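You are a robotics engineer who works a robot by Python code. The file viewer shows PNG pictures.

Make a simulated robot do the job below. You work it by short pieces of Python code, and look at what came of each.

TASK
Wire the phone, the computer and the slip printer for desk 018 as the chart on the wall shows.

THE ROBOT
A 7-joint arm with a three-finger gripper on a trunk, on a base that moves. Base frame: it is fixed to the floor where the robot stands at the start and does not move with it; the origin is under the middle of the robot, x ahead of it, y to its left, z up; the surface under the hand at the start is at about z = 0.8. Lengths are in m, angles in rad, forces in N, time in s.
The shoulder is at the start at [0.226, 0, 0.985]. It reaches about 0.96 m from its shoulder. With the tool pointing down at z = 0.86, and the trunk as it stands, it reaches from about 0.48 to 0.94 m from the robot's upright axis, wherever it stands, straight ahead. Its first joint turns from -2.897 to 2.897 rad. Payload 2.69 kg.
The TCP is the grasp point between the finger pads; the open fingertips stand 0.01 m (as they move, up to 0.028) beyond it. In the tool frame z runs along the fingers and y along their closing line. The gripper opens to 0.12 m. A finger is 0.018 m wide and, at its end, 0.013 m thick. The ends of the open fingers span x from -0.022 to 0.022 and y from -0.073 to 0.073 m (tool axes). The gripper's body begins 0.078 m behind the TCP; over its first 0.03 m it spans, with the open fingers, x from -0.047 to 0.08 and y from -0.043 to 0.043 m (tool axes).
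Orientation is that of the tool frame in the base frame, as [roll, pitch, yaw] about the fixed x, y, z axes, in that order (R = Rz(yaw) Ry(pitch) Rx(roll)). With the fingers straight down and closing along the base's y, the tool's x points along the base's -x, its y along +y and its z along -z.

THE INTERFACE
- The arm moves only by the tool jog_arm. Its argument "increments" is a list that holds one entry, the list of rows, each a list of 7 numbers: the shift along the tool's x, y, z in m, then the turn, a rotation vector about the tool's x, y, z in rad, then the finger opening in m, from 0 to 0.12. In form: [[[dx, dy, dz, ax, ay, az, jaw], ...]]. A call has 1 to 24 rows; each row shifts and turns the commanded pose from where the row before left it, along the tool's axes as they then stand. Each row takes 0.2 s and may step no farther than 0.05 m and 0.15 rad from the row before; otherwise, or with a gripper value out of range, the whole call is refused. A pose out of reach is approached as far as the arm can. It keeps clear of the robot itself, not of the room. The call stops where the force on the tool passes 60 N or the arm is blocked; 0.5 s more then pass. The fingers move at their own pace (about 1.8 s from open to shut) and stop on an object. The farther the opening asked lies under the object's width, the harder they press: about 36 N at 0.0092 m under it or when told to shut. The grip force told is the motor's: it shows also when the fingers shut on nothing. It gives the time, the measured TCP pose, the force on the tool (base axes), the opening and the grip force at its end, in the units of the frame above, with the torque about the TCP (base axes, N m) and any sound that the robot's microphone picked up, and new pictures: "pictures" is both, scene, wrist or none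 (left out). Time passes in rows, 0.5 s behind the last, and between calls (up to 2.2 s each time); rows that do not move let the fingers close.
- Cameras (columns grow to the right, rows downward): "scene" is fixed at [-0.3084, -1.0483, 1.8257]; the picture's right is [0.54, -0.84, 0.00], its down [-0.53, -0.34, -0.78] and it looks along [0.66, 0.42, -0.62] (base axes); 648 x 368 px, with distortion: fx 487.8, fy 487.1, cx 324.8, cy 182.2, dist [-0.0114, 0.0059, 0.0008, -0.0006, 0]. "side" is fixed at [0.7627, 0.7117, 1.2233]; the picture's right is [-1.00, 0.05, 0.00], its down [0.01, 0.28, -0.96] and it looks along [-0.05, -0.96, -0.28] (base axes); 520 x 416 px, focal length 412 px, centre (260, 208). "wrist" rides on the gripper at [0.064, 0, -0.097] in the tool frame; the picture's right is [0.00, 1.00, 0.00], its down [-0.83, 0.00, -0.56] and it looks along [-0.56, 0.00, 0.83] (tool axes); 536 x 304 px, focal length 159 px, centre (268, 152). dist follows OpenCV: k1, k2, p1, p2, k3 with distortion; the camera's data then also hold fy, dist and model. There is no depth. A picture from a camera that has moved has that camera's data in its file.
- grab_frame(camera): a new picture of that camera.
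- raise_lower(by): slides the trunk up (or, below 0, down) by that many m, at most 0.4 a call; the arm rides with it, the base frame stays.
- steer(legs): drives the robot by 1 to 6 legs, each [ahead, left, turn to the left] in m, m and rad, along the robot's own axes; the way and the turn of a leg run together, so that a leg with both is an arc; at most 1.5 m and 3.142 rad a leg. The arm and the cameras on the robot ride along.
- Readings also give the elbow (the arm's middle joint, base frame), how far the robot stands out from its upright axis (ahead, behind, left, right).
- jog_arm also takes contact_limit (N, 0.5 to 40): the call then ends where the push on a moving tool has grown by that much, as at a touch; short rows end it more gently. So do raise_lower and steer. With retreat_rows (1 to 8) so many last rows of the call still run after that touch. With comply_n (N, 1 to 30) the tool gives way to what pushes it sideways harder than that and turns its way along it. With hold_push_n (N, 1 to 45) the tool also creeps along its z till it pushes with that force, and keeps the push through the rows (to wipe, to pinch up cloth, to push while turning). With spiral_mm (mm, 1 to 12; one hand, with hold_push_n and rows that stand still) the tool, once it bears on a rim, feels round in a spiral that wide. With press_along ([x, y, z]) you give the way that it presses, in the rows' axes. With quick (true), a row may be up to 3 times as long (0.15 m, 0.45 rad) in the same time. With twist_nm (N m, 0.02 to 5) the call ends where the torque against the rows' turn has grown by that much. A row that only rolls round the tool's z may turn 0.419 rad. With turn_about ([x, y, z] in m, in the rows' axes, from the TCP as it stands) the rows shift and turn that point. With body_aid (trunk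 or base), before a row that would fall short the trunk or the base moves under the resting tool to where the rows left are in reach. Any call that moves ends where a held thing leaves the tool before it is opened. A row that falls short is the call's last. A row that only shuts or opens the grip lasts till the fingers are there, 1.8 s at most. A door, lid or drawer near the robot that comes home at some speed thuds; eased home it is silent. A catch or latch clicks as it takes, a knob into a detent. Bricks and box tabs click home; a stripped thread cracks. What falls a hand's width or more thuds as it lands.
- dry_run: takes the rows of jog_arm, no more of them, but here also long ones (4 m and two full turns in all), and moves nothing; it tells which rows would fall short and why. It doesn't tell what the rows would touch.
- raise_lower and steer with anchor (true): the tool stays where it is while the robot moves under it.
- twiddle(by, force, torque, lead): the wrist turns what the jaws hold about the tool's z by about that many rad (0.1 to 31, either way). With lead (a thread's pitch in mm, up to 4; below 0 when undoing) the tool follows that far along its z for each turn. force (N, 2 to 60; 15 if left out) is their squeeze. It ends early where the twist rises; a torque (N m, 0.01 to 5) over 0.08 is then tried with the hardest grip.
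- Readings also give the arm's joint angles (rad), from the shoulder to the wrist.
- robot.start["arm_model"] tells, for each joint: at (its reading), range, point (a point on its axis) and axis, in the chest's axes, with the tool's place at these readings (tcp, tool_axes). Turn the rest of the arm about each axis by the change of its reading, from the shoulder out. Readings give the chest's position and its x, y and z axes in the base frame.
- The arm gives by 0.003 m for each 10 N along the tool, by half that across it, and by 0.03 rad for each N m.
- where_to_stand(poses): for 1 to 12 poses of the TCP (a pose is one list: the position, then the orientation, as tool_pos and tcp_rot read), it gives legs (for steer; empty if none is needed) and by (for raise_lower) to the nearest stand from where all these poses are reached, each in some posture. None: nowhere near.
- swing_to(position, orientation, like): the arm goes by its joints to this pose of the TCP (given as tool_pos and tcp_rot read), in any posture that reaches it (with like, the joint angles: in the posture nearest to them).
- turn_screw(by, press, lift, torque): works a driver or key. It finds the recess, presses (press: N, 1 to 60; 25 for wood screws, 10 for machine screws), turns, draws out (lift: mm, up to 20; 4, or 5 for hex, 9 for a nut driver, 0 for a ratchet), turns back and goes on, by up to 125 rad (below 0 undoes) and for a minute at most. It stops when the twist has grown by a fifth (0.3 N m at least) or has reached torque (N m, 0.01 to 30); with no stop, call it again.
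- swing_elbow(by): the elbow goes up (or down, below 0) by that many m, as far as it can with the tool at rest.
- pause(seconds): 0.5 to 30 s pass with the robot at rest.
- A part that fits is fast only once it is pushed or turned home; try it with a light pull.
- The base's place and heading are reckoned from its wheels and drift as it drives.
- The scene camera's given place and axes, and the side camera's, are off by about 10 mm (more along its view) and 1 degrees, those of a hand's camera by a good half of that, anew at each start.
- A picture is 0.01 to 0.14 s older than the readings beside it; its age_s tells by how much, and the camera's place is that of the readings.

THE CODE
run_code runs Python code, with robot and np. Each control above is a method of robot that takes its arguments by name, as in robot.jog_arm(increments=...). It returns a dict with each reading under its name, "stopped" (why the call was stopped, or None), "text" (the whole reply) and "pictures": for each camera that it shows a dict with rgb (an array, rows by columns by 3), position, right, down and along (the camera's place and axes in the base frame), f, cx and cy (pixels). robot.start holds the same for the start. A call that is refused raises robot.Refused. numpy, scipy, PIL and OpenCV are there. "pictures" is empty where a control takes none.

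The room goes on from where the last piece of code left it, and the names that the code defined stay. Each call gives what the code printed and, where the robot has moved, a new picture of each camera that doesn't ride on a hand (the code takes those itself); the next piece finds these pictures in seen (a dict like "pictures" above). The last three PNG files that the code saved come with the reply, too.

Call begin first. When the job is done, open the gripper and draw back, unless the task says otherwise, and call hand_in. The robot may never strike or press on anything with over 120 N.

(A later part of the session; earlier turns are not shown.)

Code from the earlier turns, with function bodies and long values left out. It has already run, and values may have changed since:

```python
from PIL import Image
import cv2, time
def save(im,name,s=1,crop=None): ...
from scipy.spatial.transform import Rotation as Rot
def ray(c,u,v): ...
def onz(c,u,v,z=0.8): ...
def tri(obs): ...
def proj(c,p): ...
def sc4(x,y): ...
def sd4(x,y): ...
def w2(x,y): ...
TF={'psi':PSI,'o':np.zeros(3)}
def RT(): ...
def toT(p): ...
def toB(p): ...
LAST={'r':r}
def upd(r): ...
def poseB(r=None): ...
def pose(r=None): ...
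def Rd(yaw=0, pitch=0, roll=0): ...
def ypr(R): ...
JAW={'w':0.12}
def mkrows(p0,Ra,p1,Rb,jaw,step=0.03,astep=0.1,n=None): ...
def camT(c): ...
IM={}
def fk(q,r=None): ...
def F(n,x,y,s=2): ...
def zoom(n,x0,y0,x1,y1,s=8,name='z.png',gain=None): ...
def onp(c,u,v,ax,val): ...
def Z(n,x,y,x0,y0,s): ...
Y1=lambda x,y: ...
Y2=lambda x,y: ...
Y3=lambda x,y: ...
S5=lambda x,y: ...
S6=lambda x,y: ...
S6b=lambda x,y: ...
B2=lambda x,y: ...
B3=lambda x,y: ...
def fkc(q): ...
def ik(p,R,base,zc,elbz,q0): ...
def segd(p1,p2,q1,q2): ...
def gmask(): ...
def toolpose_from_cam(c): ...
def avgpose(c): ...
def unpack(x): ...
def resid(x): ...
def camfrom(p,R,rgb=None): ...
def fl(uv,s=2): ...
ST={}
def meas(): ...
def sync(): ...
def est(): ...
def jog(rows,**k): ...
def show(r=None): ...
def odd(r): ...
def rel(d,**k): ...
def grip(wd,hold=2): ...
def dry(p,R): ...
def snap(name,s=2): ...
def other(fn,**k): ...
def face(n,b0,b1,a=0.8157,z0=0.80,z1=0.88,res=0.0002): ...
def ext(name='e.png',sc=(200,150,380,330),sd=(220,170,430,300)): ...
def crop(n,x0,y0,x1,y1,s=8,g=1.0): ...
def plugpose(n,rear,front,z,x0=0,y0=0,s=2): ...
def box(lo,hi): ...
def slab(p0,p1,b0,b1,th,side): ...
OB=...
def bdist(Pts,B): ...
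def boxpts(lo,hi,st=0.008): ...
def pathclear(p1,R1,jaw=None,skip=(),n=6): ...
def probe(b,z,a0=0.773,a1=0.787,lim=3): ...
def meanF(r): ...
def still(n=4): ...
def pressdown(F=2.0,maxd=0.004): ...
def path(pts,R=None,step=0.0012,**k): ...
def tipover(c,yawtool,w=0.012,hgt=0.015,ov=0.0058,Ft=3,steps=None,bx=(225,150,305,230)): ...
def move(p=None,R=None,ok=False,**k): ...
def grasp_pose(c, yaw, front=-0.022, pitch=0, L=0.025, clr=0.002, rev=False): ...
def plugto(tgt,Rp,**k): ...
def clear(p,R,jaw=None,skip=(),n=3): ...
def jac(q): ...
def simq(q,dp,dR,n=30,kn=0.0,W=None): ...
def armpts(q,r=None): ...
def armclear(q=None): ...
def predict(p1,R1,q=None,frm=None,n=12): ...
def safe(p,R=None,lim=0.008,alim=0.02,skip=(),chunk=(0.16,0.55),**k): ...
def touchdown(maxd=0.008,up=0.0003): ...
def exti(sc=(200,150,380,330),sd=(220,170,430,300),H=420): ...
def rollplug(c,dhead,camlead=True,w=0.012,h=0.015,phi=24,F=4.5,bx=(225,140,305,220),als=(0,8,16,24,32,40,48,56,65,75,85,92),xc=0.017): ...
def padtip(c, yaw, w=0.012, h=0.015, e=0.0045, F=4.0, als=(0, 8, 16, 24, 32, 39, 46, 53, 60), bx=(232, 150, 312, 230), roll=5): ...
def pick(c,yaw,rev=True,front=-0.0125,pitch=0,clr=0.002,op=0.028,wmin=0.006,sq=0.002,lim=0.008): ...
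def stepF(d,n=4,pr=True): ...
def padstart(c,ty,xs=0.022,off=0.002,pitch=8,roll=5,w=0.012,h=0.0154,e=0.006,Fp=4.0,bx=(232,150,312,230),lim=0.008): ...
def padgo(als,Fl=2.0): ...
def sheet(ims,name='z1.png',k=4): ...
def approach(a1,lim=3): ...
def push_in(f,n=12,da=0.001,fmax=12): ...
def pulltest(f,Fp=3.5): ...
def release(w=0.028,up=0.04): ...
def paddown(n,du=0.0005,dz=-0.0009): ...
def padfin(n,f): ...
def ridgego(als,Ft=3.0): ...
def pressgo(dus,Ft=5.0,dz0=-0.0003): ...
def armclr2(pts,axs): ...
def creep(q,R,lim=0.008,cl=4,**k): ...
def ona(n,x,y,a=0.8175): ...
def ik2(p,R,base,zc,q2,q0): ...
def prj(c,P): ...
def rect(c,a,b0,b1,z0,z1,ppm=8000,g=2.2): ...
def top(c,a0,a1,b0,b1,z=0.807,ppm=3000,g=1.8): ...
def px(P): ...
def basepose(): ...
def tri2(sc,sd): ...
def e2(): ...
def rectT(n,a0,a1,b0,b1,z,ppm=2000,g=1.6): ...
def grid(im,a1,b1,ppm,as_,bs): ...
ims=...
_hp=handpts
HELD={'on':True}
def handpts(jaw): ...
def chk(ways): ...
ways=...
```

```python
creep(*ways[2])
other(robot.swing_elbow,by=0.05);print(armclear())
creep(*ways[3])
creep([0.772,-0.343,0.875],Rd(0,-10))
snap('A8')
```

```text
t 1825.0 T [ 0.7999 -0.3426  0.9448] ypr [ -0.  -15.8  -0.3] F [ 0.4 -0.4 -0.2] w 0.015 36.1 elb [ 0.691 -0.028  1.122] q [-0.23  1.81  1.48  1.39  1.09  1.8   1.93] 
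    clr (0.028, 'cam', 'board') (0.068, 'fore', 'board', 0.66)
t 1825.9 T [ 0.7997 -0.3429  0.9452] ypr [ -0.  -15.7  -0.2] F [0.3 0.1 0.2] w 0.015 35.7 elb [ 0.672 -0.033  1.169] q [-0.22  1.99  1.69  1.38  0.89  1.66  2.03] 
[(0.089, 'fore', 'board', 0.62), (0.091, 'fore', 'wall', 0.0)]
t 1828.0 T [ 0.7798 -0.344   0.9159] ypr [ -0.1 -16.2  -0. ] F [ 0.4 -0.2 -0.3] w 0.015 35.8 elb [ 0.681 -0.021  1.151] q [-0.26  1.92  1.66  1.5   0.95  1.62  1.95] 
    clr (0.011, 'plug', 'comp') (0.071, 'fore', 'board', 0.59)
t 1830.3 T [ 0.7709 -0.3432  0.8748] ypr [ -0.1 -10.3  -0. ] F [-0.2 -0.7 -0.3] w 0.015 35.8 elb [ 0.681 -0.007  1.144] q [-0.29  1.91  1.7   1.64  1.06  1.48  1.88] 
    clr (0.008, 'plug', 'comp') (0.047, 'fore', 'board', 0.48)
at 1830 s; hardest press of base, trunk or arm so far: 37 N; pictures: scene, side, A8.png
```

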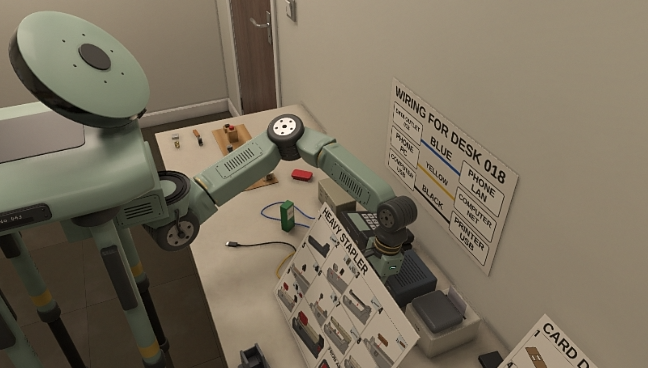

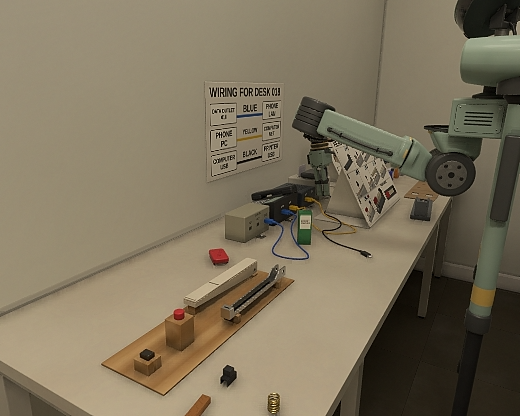

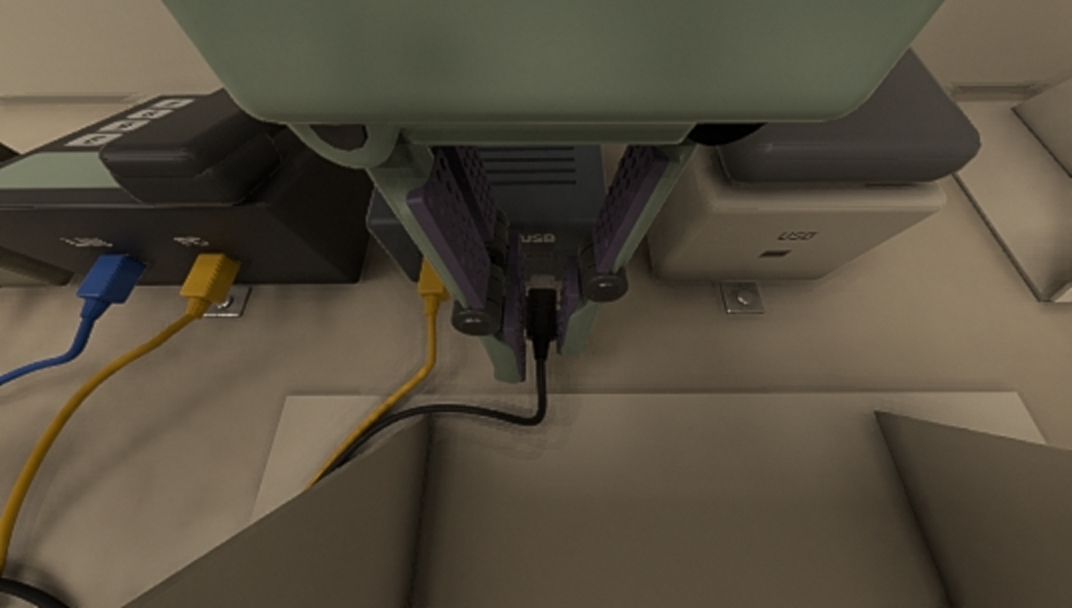

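```python
creep([0.775,-0.3425,0.8647],Rd(0,-5),lim=0.002,hold=1)
snap('A9',0)
Image.fromarray(crop('A9',245,110,295,170,14,2.8)).save('z1.png')
```

```text
t 1831.4 T [ 0.7744 -0.3428  0.8651] ypr [-0.1 -5.2 -0.1] F [-0.5  0.2 -0.2] w 0.015 35.7 elb [ 0.684 -0.003  1.137] q [-0.31  1.88  1.67  1.71  1.18  1.46  1.81] 
    clr (0.005, 'plug', 'comp') (0.035, 'fore', 'board', 0.45)
at 1831 s; hardest press of base, trunk or arm so far: 37 N; pictures: scene, side, z1.png
```

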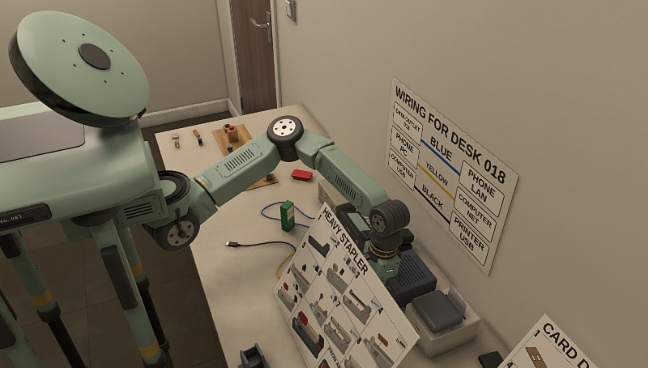

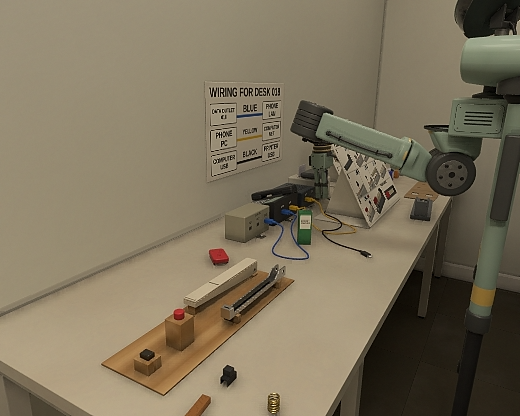

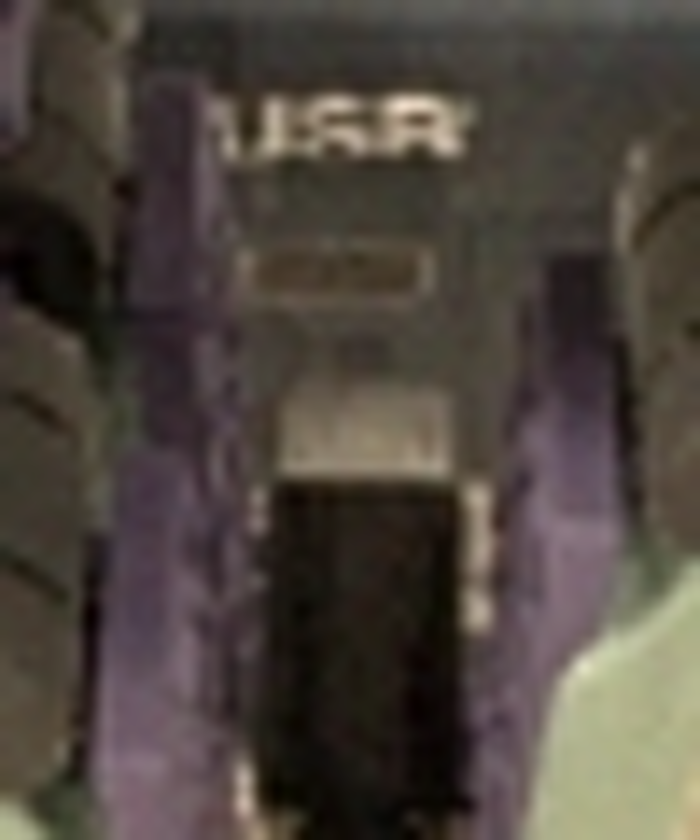

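```python
print('socket',ona('A9',2*(245+335/14),2*(110+272/14),0.8195))
print('tip',onz(*Z('A9',365,385,245,110,14),0.8404),'body front',onz(*Z('A9',365,483,245,110,14),0.842))
p0,Ra=est()
jog(mkrows(p0,Ra,np.array([0.7805,p0[1]+0.002,0.8647]),Rd(0,-5),JAW['w'],0.001),contact_limit=3);jog([[0,0,0,0,0,0,JAW['w']]]*2);show()
snap('B0',0)
Image.fromarray(crop('B0',245,110,295,170,14,2.8)).save('z1.png')
```

```text
socket [ 0.8195 -0.341   0.8368]
tip [ 0.8065 -0.3433  0.8404] body front [ 0.797  -0.3432  0.842 ]
t 1833.5 T [ 0.7795 -0.3405  0.8654] ypr [-0.1 -5.2 -0.1] F [ 0.4  0.1 -0.1] w 0.015 35.4 elb [ 0.683 -0.002  1.134] q [-0.31  1.88  1.67  1.69  1.18  1.46  1.83] 
   >> mean force: [0.22, -0.13, -0.25]
at 1834 s; hardest press of base, trunk or arm so far: 37 N; pictures: scene, side, z1.png
```

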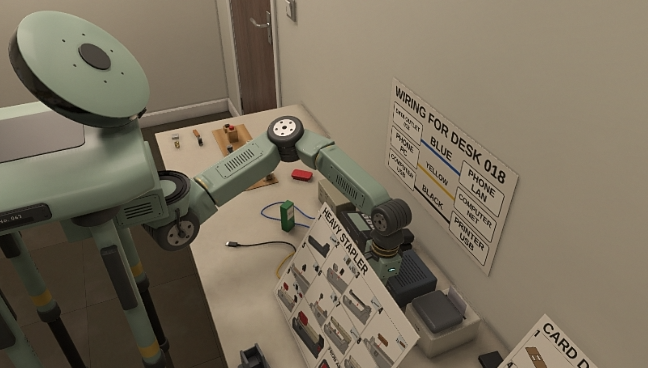

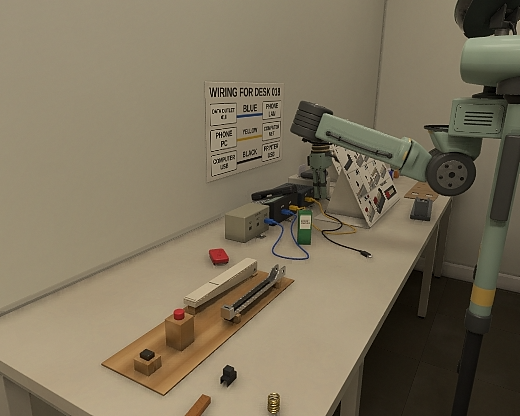

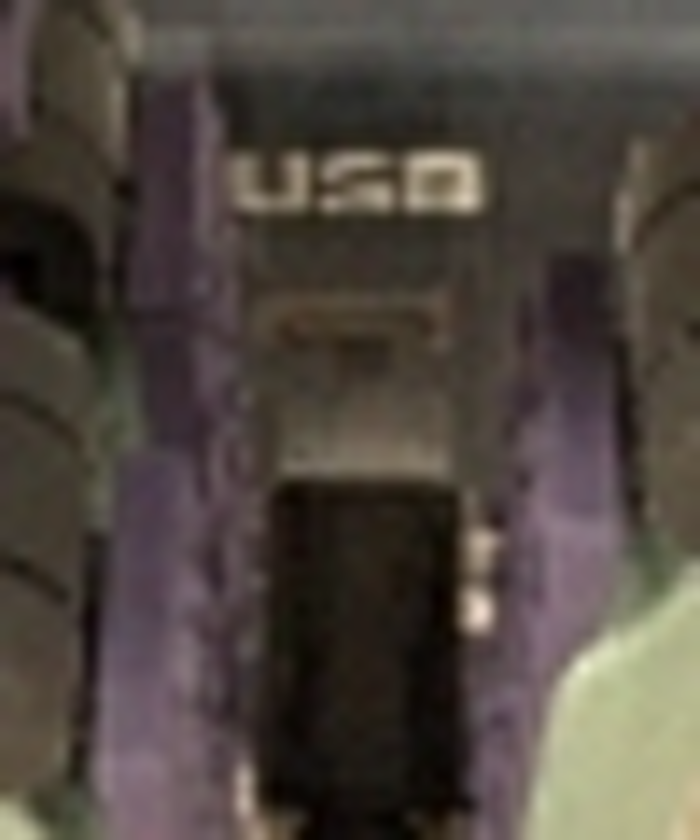

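```python
f=still();print(f)
f,r=push_in(f,10,da=0.0008,fmax=4)
snap('B1',0)
Image.fromarray(crop('B1',245,110,295,170,14,2.8)).save('z1.png')
```

```text
[-0.4406 -0.0799 -0.33  ]
   [0.0008 0.     0.    ] [ 0.7814 -0.3402  0.8655] [ 0.1  0.3 -0.1] [] None
   [0.0008 0.     0.    ] [ 0.7824 -0.3408  0.8647] [ 0.3 -0.3  0. ] [] None
   [0.0008 0.     0.    ] [ 0.7833 -0.3395  0.8649] [-0.2 -0.1  0.1] [] None
   [0.0008 0.     0.    ] [ 0.7843 -0.3409  0.8654] [ 0.1  0.  -0.3] [] None
   [0.0008 0.     0.    ] [ 0.7844 -0.3409  0.8655] [ 0.2 -0.1 -0. ] [] None
   [0.0008 0.     0.    ] [ 0.7848 -0.3401  0.8654] [ 0.1 -0.   0. ] [] None
   [0.0008 0.     0.    ] [ 0.7865 -0.3405  0.8655] [-0.  -0.  -0.4] [] None
   [0.0008 0.     0.    ] [ 0.7874 -0.3398  0.8643] [-0.2  0.1  0.2] [] None
   [0.0008 0.     0.    ] [ 0.788  -0.3403  0.864 ] [-1.8  0.5 -0.8] [] None
   [ 0.0008  0.     -0.0002] [ 0.7887 -0.3405  0.865 ] [-2.4 -0.7 -2.2] [] None
at 1845 s; hardest press of base, trunk or arm so far: 37 N; pictures: scene, side, z1.png
```

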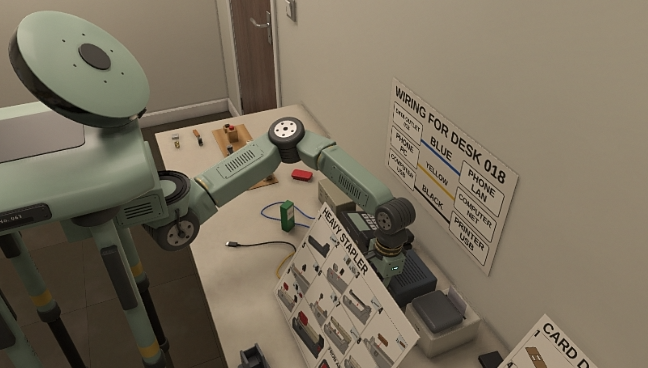

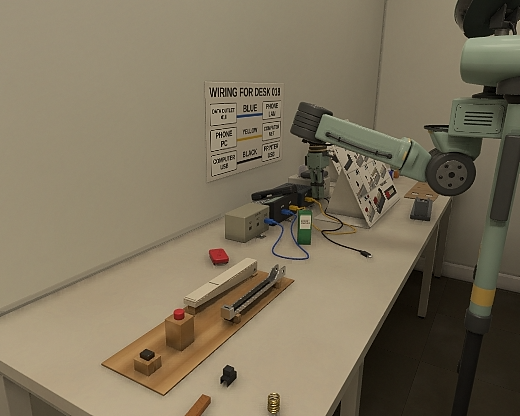

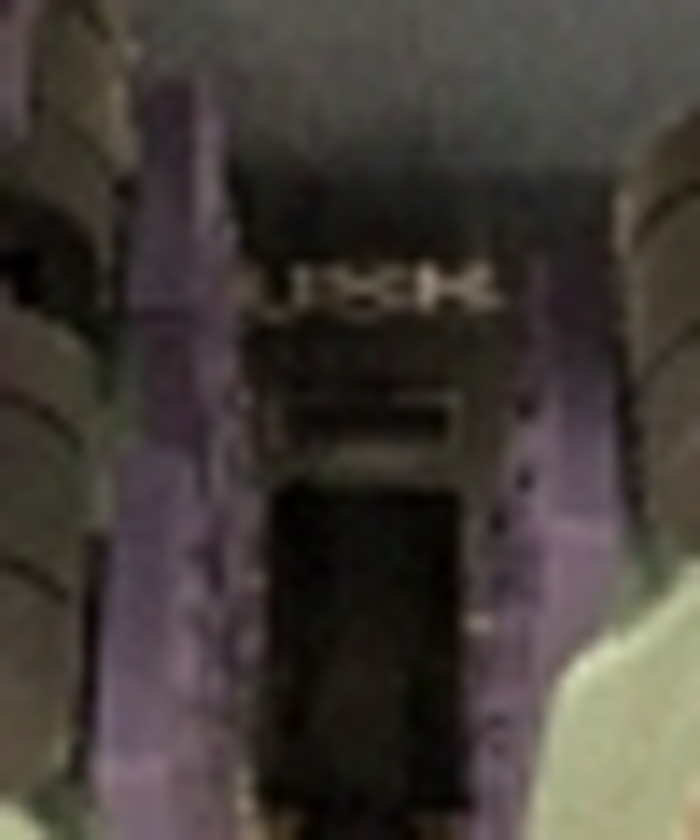

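```python
f,r=push_in(f,16,da=0.0009,fmax=15)
snap('B2',0)
Image.fromarray(crop('B2',245,110,295,170,14,3.2)).save('z1.png')
```

```text
[ 0.0009 -0.0001 -0.0005] [ 0.7887 -0.3407  0.8653] [-3.1  0.9 -0.5] [] None
   [0.0009 0.0001 0.    ] [ 0.7888 -0.3405  0.865 ] [-3.4  0.1 -0.4] [] None
   [0.0009 0.     0.    ] [ 0.7898 -0.3402  0.8639] [-5.   0.4 -0.4] [] None
   [0.0009 0.     0.    ] [ 0.7904 -0.341   0.8641] [-6.7  1.6 -0.3] [] None
   [0.0009 0.0002 0.    ] [ 0.7905 -0.3409  0.8641] [-6.7  0.5 -0.5] [] None
   [0.0009 0.     0.    ] [ 0.7913 -0.3398  0.865 ] [-8.4  1.2 -0.1] [] None
   [0.0009 0.0001 0.    ] [ 0.7916 -0.3398  0.8649] [-9.2  1.6 -0.2] [] None
   [0.0009 0.0002 0.    ] [ 0.7915 -0.3397  0.8648] [-10.4   2.   -0. ] [] None
   [0.0009 0.0002 0.    ] [ 0.792  -0.3405  0.8651] [-11.6   0.4  -0.3] [] None
   [0.0009 0.     0.    ] [ 0.7921 -0.3405  0.865 ] [-11.7   0.4  -0.4] [] None
   [0.0009 0.     0.    ] [ 0.7957 -0.3405  0.8647] [-9.4  0.6 -0.7] ['heard: snap'] None
   [ 0.0009  0.     -0.0002] [ 0.7962 -0.3405  0.8647] [-10.6   0.   -0.3] [] None
   [0.0009 0.     0.    ] [ 0.7966 -0.34    0.8645] [-11.6   0.6  -0.4] [] None
   [0.0009 0.     0.    ] [ 0.7967 -0.3401  0.8645] [-14.4   1.9  -0.1] [] None
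at 1861 s; hardest press of base, trunk or arm so far: 37 N; pictures: scene, side, z1.png
```

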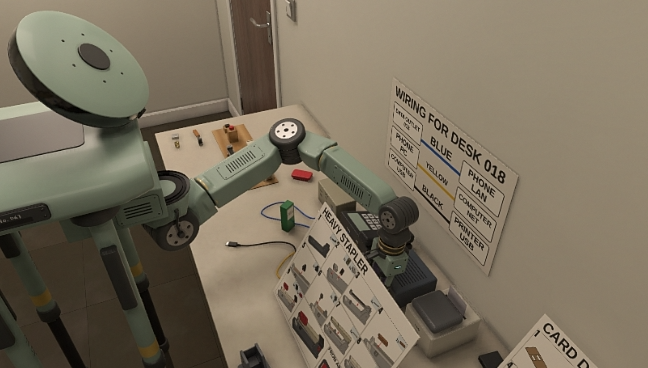

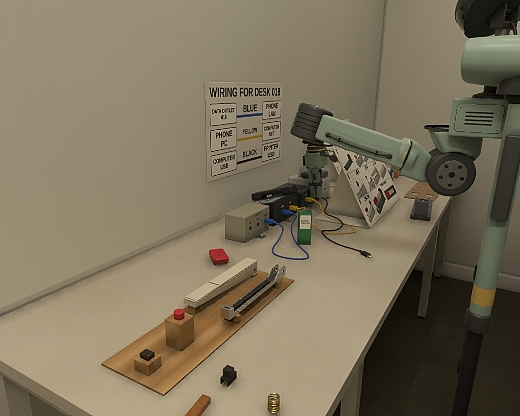

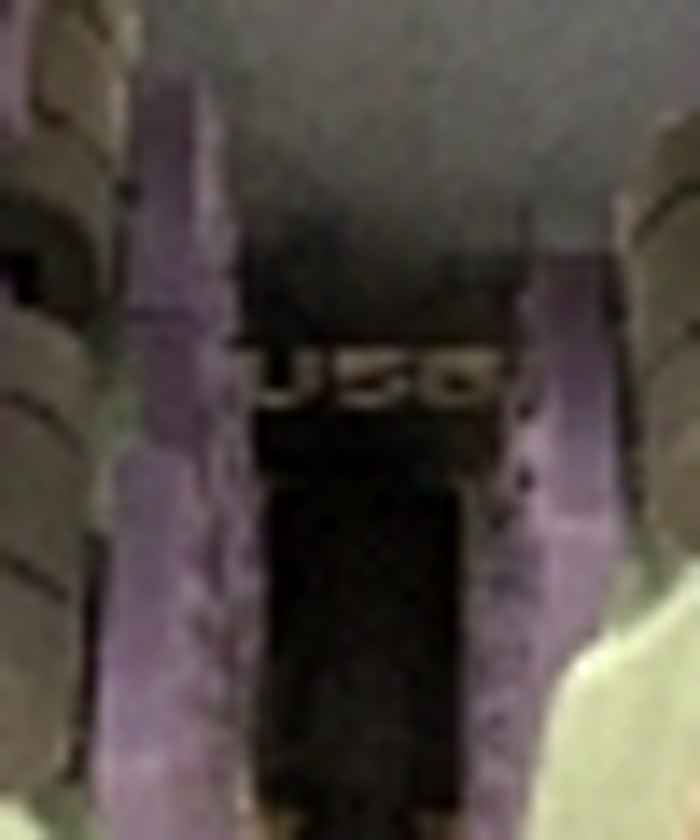

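```python
f,r=push_in(f,3,da=0.0008,fmax=18)
print(r['wrist_torque'])
ok=pulltest(f,3.0);print(ok)
```

```text
[0.0008 0.0002 0.    ] [ 0.7967 -0.3401  0.8645] [-15.6   0.1  -0.6] [] None
   [ 0.0008  0.     -0.0001] [ 0.7967 -0.3401  0.8645] [-17.6   0.9  -0.3] [] None
   [0.0008 0.0001 0.    ] [ 0.7967 -0.3401  0.8645] [-21.    0.7  -0.3] [] None
[0.06, 0.17, 0.18]
pull [ 4.6 -2.9  0.1] moved -0.0012
   [0.0018 0.     0.    ] [ 0.7954 -0.3396  0.8645] [-0.3 -2.9  0.2] [] None
True
at 1874 s; hardest press of base, trunk or arm so far: 37 N; pictures: scene, side
```

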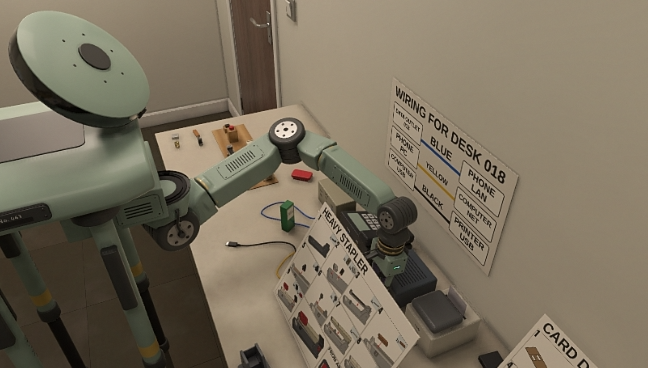

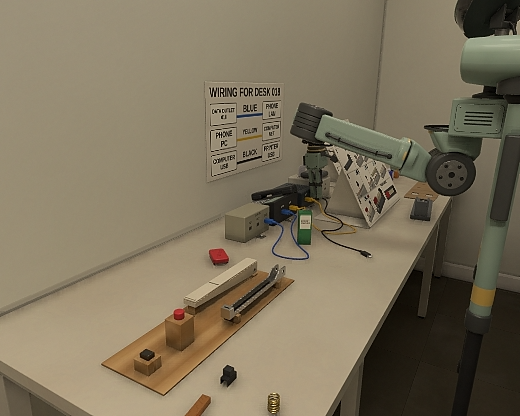

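```python
f=still()
f,r=push_in(f,8,da=0.001,fmax=13)
for i in range(6):
    if f[0]>-3: break
    f,r=stepF([max(f[0]/4500,-0.002),np.clip(f[1]/6600,-0.0004,0.0004),0])
grip(0.026,2);HELD['on']=False
OB['usb1']=box((0.78,-0.349,0.833),(0.82,-0.332,0.843)) if 0 else (np.array([0.80,-0.3405,0.838]),np.array([0.02,0.008,0.005]),np.eye(3))
rel([-0.004,0,0.0],step=0.002,quiet=True)
creep([0.792,-0.3405,0.90],Rd(0,-10),lim=-0.01,skip=('usb1',),hold=1)
snap('B3')
Image.fromarray(crop('B3',215,120,325,220,9,2.4)).save('z1.png')
```

```text
[ 0.001  -0.0003  0.    ] [ 0.7965 -0.3404  0.8642] [-2.7 -2.5  0.4] [] None
   [ 0.001  -0.0003  0.    ] [ 0.7963 -0.34    0.865 ] [-5.  -1.   0.5] [] None
   [ 0.001  -0.0001  0.    ] [ 0.7953 -0.3402  0.8639] [-7.4  0.2  0.3] [] None
   [0.001 0.    0.   ] [ 0.7963 -0.34    0.8645] [-10.    1.2   0.6] [] None
   [0.001  0.0002 0.0002] [ 0.7963 -0.3399  0.8646] [-10.8  -0.2   2.4] [] None
   [0.001  0.     0.0006] [ 0.7963 -0.34    0.8646] [-13.1   0.6   0.5] [] None
   [-0.002   0.0001  0.    ] [ 0.7963 -0.34    0.8645] [-7.4  0.2  0.4] [] None
   [-0.0017  0.      0.    ] [ 0.796  -0.3406  0.8641] [-5.4 -0.7  2.5] [] None
   [-0.0012 -0.0001  0.    ] [ 0.7961 -0.3403  0.865 ] [-2.7  0.1  0. ] [] None
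t 1886.0 T [ 0.7962 -0.3416  0.8652] ypr [-0.1 -4.9 -0.2] F [-1.8 -2.   0.1] w 0.0256 0.1 elb [ 0.684 -0.006  1.133] q [-0.3   1.87  1.67  1.64  1.2   1.47  1.87] 
   >> mean force: [-2.8, 0.48, 0.39]
t 1889.0 T [ 0.7915 -0.3392  0.8997] ypr [-0.1 -9.9  0. ] F [0.1 0.1 0.2] w 0.026 0.0 elb [ 0.683 -0.012  1.14 ] q [-0.29  1.88  1.62  1.56  1.1   1.58  1.91] 
    clr (0.001, 'fing', 'comp') (0.06, 'fore', 'board', 0.52)
at 1889 s; hardest press of base, trunk or arm so far: 37 N; pictures: scene, side, B3.png, z1.png
```

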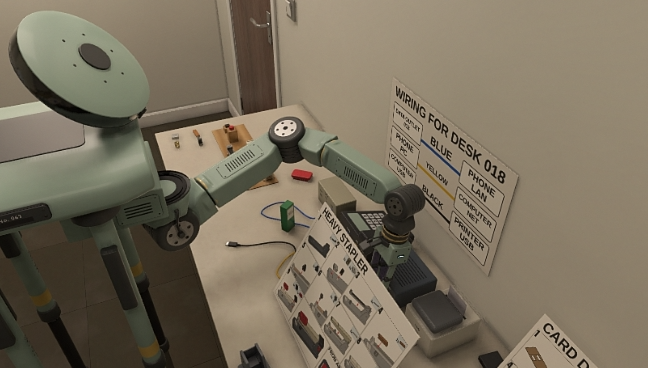

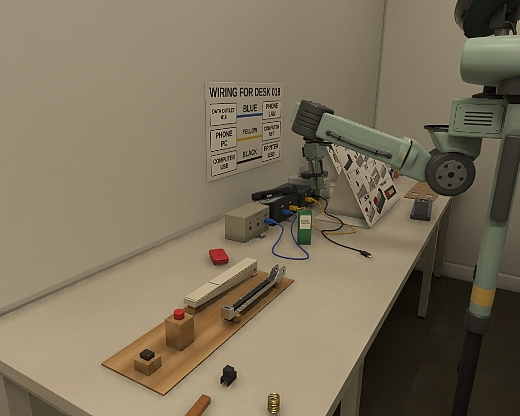

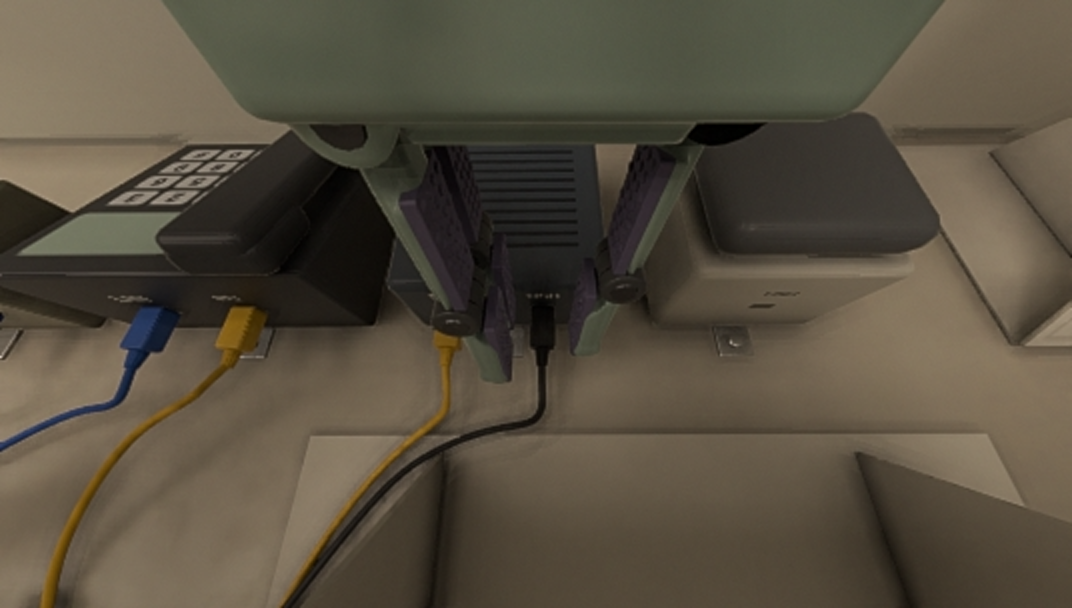

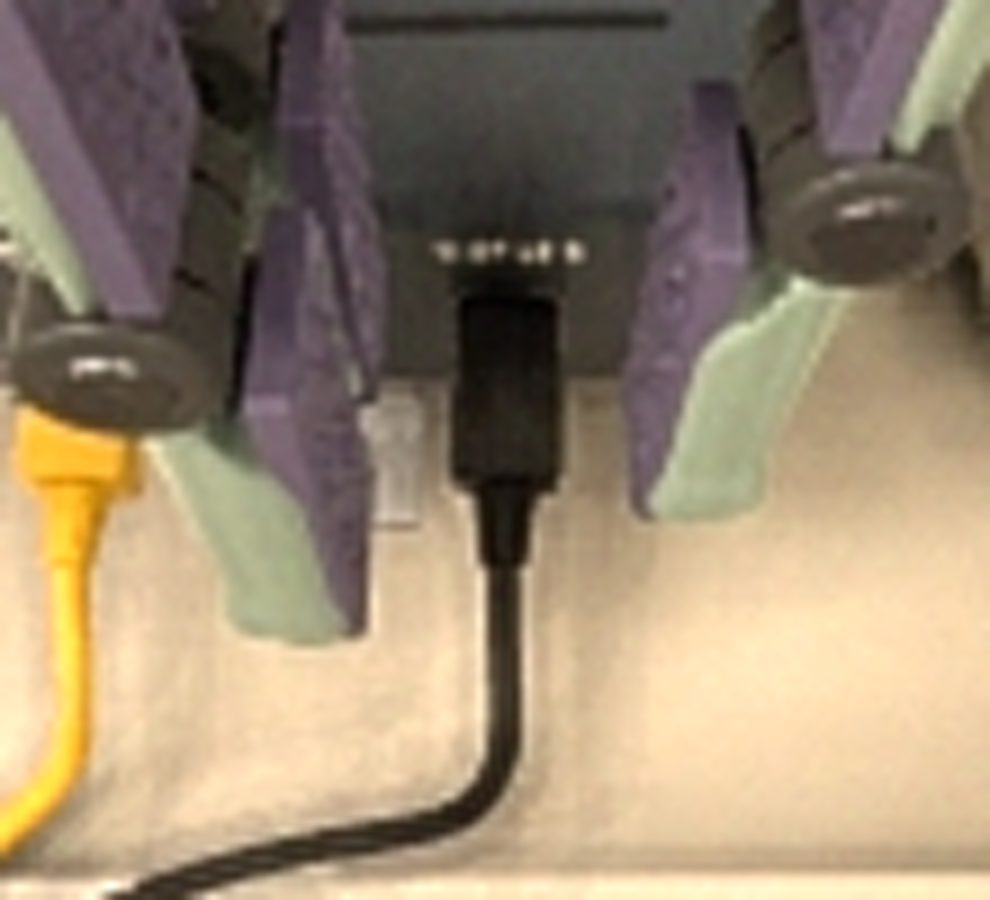

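```python
creep([0.7928,-0.3405,0.8647],Rd(0,-5),lim=-0.01,skip=('usb1',),hold=1)
grip(0.018,0);grip(0.004,2)
f=still();print(f)
f,r=push_in(f,10,da=0.0009,fmax=15)
snap('B4',0)
Image.fromarray(np.hstack([crop(n,245,120,295,185,11,3.2) for n in('B2','B4')])).save('z1.png')
```

```text
t 1891.0 T [ 0.7932 -0.3399  0.8648] ypr [ 0.1 -5.   0.2] F [-0.1 -1.4  0.3] w 0.026 0.1 elb [ 0.683 -0.004  1.131] q [-0.3   1.86  1.67  1.64  1.2   1.48  1.86] 
    clr (0.001, 'fing', 'comp') (0.039, 'fore', 'board', 0.48)
t 1891.6 T [ 0.7941 -0.3406  0.8647] ypr [ 0.  -4.6 -0. ] F [-1.6  0.2  0. ] w 0.0182 0.0 elb [ 0.684 -0.004  1.134] q [-0.3   1.87  1.67  1.65  1.2   1.48  1.85] 
   >> mean force: [0.24, 0.17, 0.05]
t 1893.0 T [ 0.794  -0.3405  0.8651] ypr [ 0.1 -5.1  0.2] F [0.4 1.  0.7] w 0.015 35.6 elb [ 0.684 -0.003  1.131] q [-0.3   1.86  1.67  1.64  1.2   1.48  1.86] 
   >> mean force: [0.25, 0.39, 0.29]
[0.1294 0.7384 0.26  ]
   [0.0009 0.0001 0.    ] [ 0.794  -0.3405  0.8651] [-2.3  1.9  2.1] [] None
   [0.0009 0.0002 0.0005] [ 0.7942 -0.3404  0.8647] [-2.9 -0.2  0.1] [] None
   [0.0009 0.     0.    ] [ 0.7946 -0.3406  0.8654] [-5.3  0.7  0.2] [] None
   [0.0009 0.0001 0.    ] [ 0.794  -0.3405  0.8647] [-7.4  1.9  0.6] [] None
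   [0.0009 0.0002 0.0001] [ 0.7947 -0.3419  0.8657] [-9.8  1.5  0.1] [] None
   [0.0009 0.0002 0.    ] [ 0.794  -0.3397  0.8655] [-12.4   1.5   0.4] [] None
   [0.0009 0.0002 0.    ] [ 0.794  -0.3397  0.8655] [-13.1   1.    0.2] [] None
   [0.0009 0.0001 0.    ] [ 0.7948 -0.3415  0.8661] [-16.4   0.5   0.4] [] None
at 1903 s; hardest press of base, trunk or arm so far: 37 N; pictures: scene, side, z1.png
```

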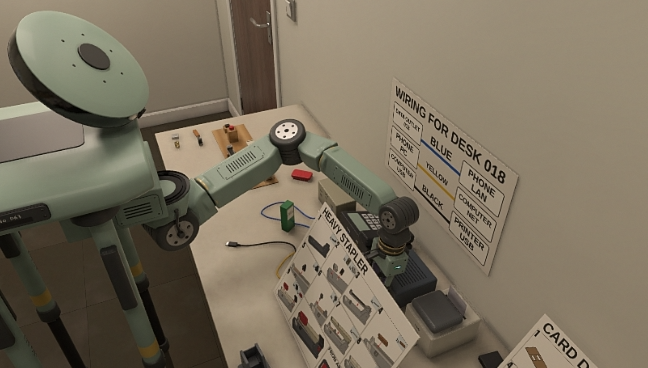

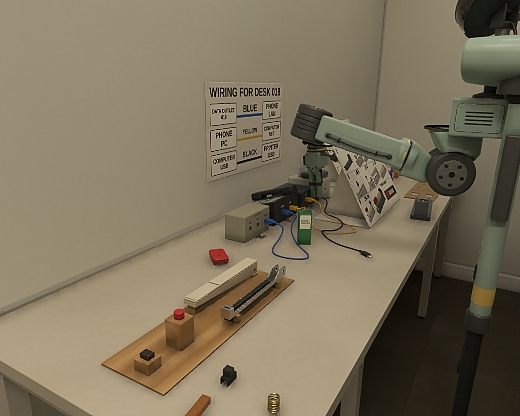

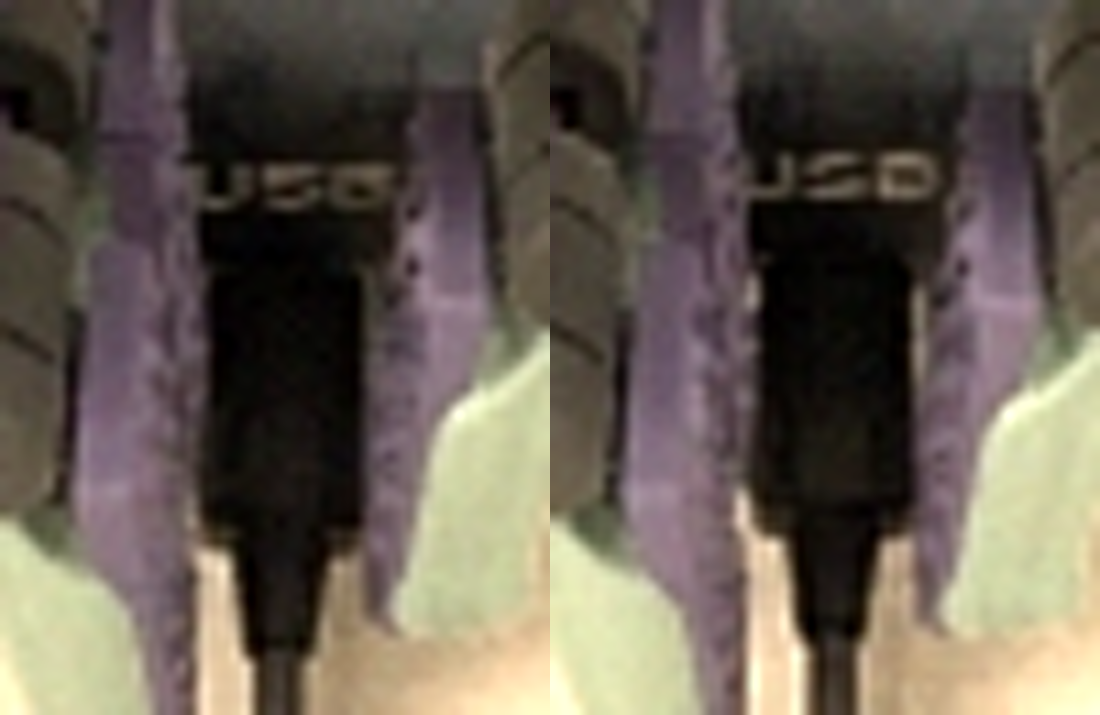

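```python
def unload(f):
    for i in range(7):
        if f[0]>-2.5: break
        f,r=stepF([max(f[0]/4000,-0.002),np.clip(f[1]/6600,-0.0004,0.0004),0],pr=False)
    print(f.round(1));return f
unload(f)
grip(0.026,2)
rel([-0.003,0,0.0],step=0.002,quiet=True)
creep([0.792,-0.3405,0.90],Rd(0,-10),lim=-0.01,skip=('usb1',),quiet=True)
creep([0.803,-0.3405,0.95],Rd(0,-15),lim=0.005,quiet=True)
creep([0.815,-0.3405,0.995],Rd(0,-14))
snap('B5')
safe([0.815,-0.13,1.0],Rd(0,-12),step=0.015)
```

```text
[-1.1 -2.5 -0.1]
t 1908.1 T [ 0.7946 -0.3395  0.8653] ypr [ 0.6 -5.1  0. ] F [ 0.2  0.5 -0.2] w 0.0262 0.1 elb [ 0.684 -0.004  1.13 ] q [-0.3   1.86  1.67  1.64  1.2   1.48  1.85] 
   >> mean force: [-0.8, -0.16, 0.15]
t 1915.7 T [ 0.8143 -0.3393  0.9959] ypr [  0.  -13.9  -0.3] F [-0.3  0.3 -0.2] w 0.0262 0.2 elb [ 0.679 -0.038  1.165] q [-0.21  1.96  1.55  1.29  0.98  1.8   2.01] 
    clr (0.03, 'cam', 'board') (0.085, 'fore', 'wall', 0.0)
t 1919.7 T [ 0.8149 -0.1303  1.0015] ypr [  0.1 -12.   -0.3] F [ 0.2 -0.2  0.5] w 0.0262 0.0 elb [0.608 0.119 1.174] q [-0.74  1.96  1.44  1.57  1.    1.83  2.24] 
    clr (0.04, 'fing', 'handset') (0.092, 'fore', 'wall', 0.0)
at 1920 s; hardest press of base, trunk or arm so far: 37 N; pictures: scene, side, B5.png
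```

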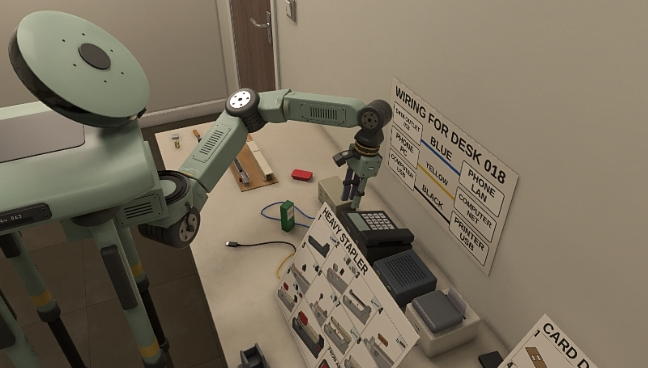

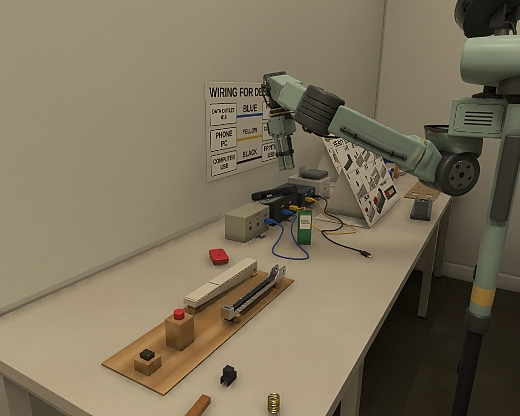

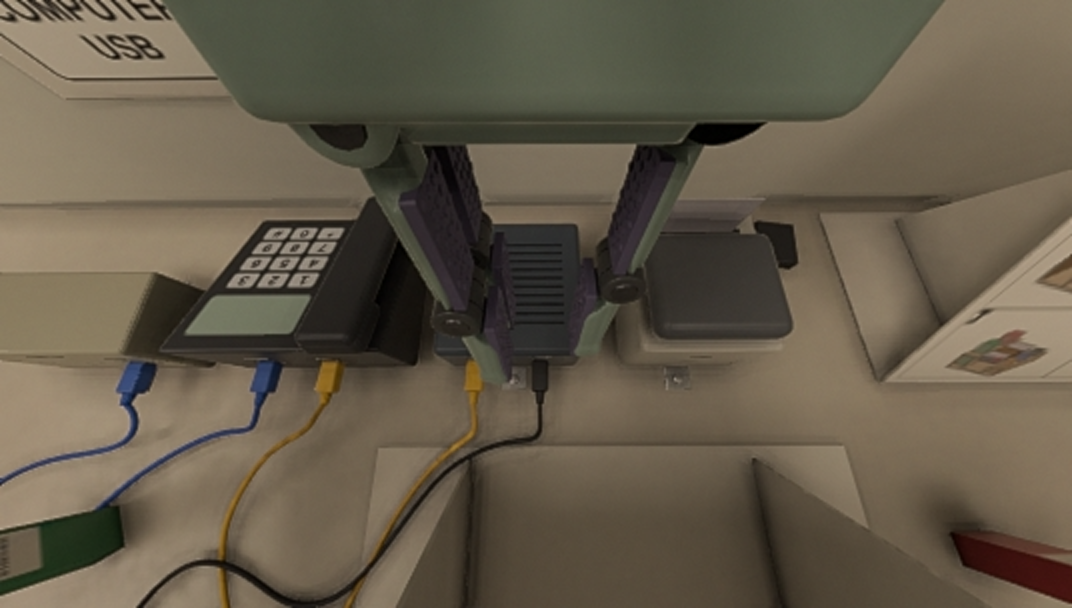

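```python
safe([0.74,-0.03,1.02],Rd(0,0),step=0.02)
other(robot.steer,legs=[[-0.22,0.0,0.0]]);print(basepose())
safe([0.515,0.0,0.95],Rd(80,0),quiet=True)
safe([0.505,0.015,0.875],Rd(160,-5),jaw=0.05,hold=1)
snap('B6')
Image.fromarray(crop('B6',225,110,315,230,8,1.7)).save('z1.png')
```

```text
t 1921.6 T [ 0.7409 -0.0299  1.0203] ypr [ 0.1 -0.   0. ] F [-0.3  0.2  0.6] w 0.0262 0.1 elb [0.488 0.217 1.178] q [-1.2   1.96  1.2   1.96  1.06  1.74  2.28] 
    clr (0.061, 'fing', 'handset') (0.153, 'upper', 'table', 0.0)
t 1923.5 T [ 0.5216 -0.0335  1.0218] ypr [ 0.2 -0.2  0.1] F [-0.1 -0.2  0.2] w 0.0262 0.1 elb [0.269 0.213 1.18 ] q [-1.2   1.96  1.2   1.96  1.06  1.74  2.28] 
[-0.0948 -0.0827  1.3178]
t 1932.3 T [0.5047 0.0147 0.8747] ypr [160.   -5.2  -0.1] F [-0.1  0.7 -0.2] w 0.0503 0.1 elb [0.207 0.252 1.137] q [-1.41  1.87  1.48  2.22  1.32  1.38 -0.44] 
    clr (0.097, 'cam', 'green') (0.225, 'fore', 'green', 0.0)
at 1932 s; hardest press of base, trunk or arm so far: 37 N; pictures: scene, side, B6.png, z1.png
```

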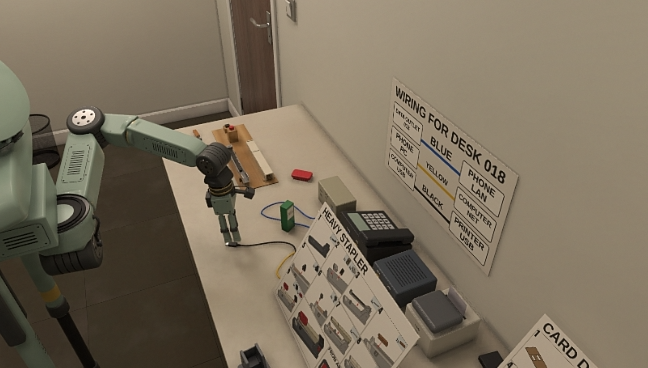

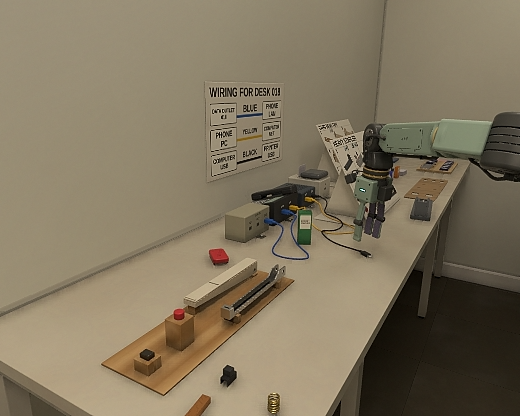

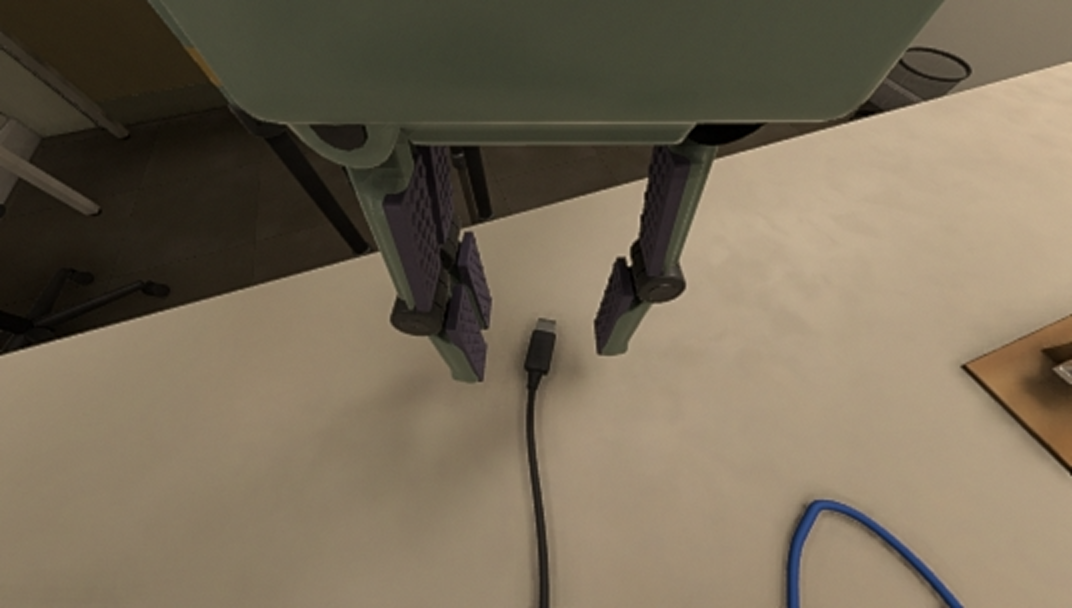

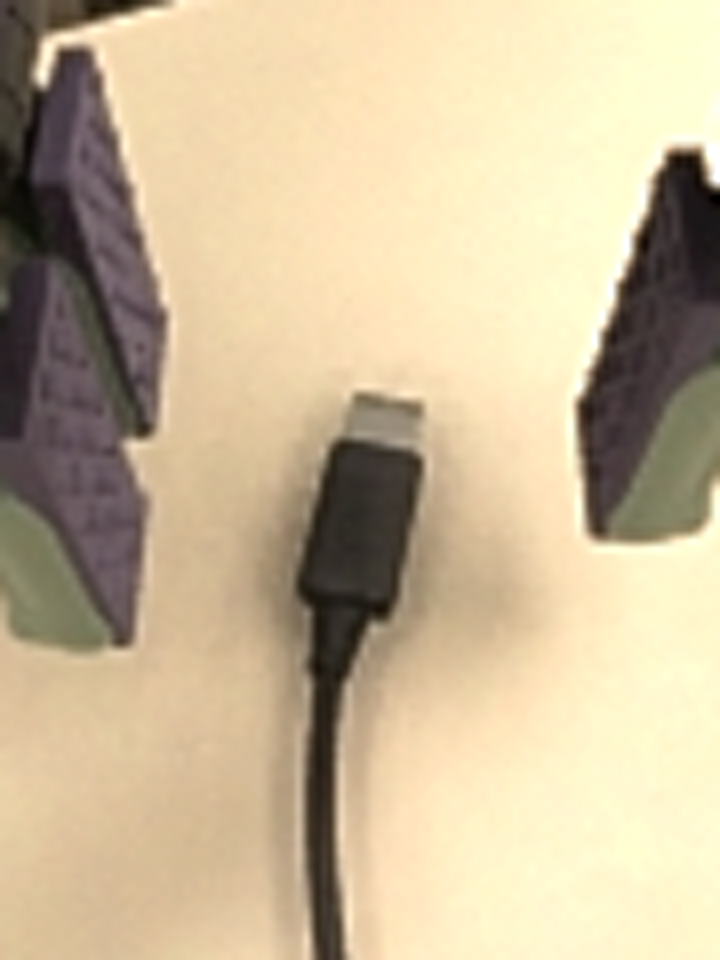

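```python
c2,y2=plugpose('B6',[(303,585),(395,600)],[(335,438),(423,452)],0.807,225,110,8)
q0=np.array([-0.3,1.86,1.67,1.64,1.2,1.48,1.85])
for pt in (0,-5,-8):
  for ba in (0.115,0.135):
    row=[]
    for bb in (-0.05,-0.1,-0.15,-0.2,-0.25,-0.3):
        out=[]
        for a_ in (0.775,0.793):
            q,e,pts,axs=ik2(np.array([a_+0.0005*(-5-pt),-0.476,0.865]),Rd(0,pt),(ba,bb,0.02),1.03,1.86,q0)
            out.append(armclr2(pts,axs)[0] if e<0.01 else -9)
        row.append((bb,min(out)))
    print(pt,ba,row)
```

```text
rear [0.5087 0.0114 0.807 ] front [0.4881 0.0236 0.807 ] len 0.0239 yaw 149.2 widths 0.0137 0.0139
0 0.115 [(-0.05, 0.014), (-0.1, 0.015), (-0.15, 0.016), (-0.2, 0.016), (-0.25, 0.013), (-0.3, 0.01)]
0 0.135 [(-0.05, 0.015), (-0.1, 0.018), (-0.15, 0.017), (-0.2, 0.015), (-0.25, 0.016), (-0.3, 0.013)]
-5 0.115 [(-0.05, 0.007), (-0.1, 0.009), (-0.15, 0.01), (-0.2, 0.011), (-0.25, 0.012), (-0.3, 0.011)]
-5 0.135 [(-0.05, 0.009), (-0.1, 0.012), (-0.15, 0.012), (-0.2, 0.011), (-0.25, 0.01), (-0.3, 0.012)]
-8 0.115 [(-0.05, 0.003), (-0.1, 0.005), (-0.15, 0.006), (-0.2, 0.007), (-0.25, 0.008), (-0.3, 0.011)]
-8 0.135 [(-0.05, 0.005), (-0.1, 0.009), (-0.15, 0.009), (-0.2, 0.007), (-0.25, 0.007), (-0.3, 0.008)]
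at 1932 s; hardest press of base, trunk or arm so far: 37 N; pictures: none, as the robot has not moved
```

```python
p,R=grasp_pose(c2,y2,front=-0.0275,pitch=-3,clr=0.0008,L=0.024);print(p)
safe(p+[0,0,0.012],R,jaw=0.028,step=0.008,hold=1)
snap('B7',0)
Image.fromarray(crop('B7',225,110,315,230,8,1.7)).save('z1.png')
```

```text
[0.5104 0.0103 0.8299]
t 1933.8 T [0.5111 0.0118 0.8424] ypr [149.1  -3.    0.3] F [ 0.1 -0.4 -0.4] w 0.0281 0.2 elb [0.228 0.253 1.12 ] q [-1.35  1.82  1.56  2.19  1.37  1.38 -0.26] 
    clr (0.074, 'cam', 'green') (0.19, 'fore', 'green', 0.0)
at 1934 s; hardest press of base, trunk or arm so far: 37 N; pictures: scene, side, z1.png
```

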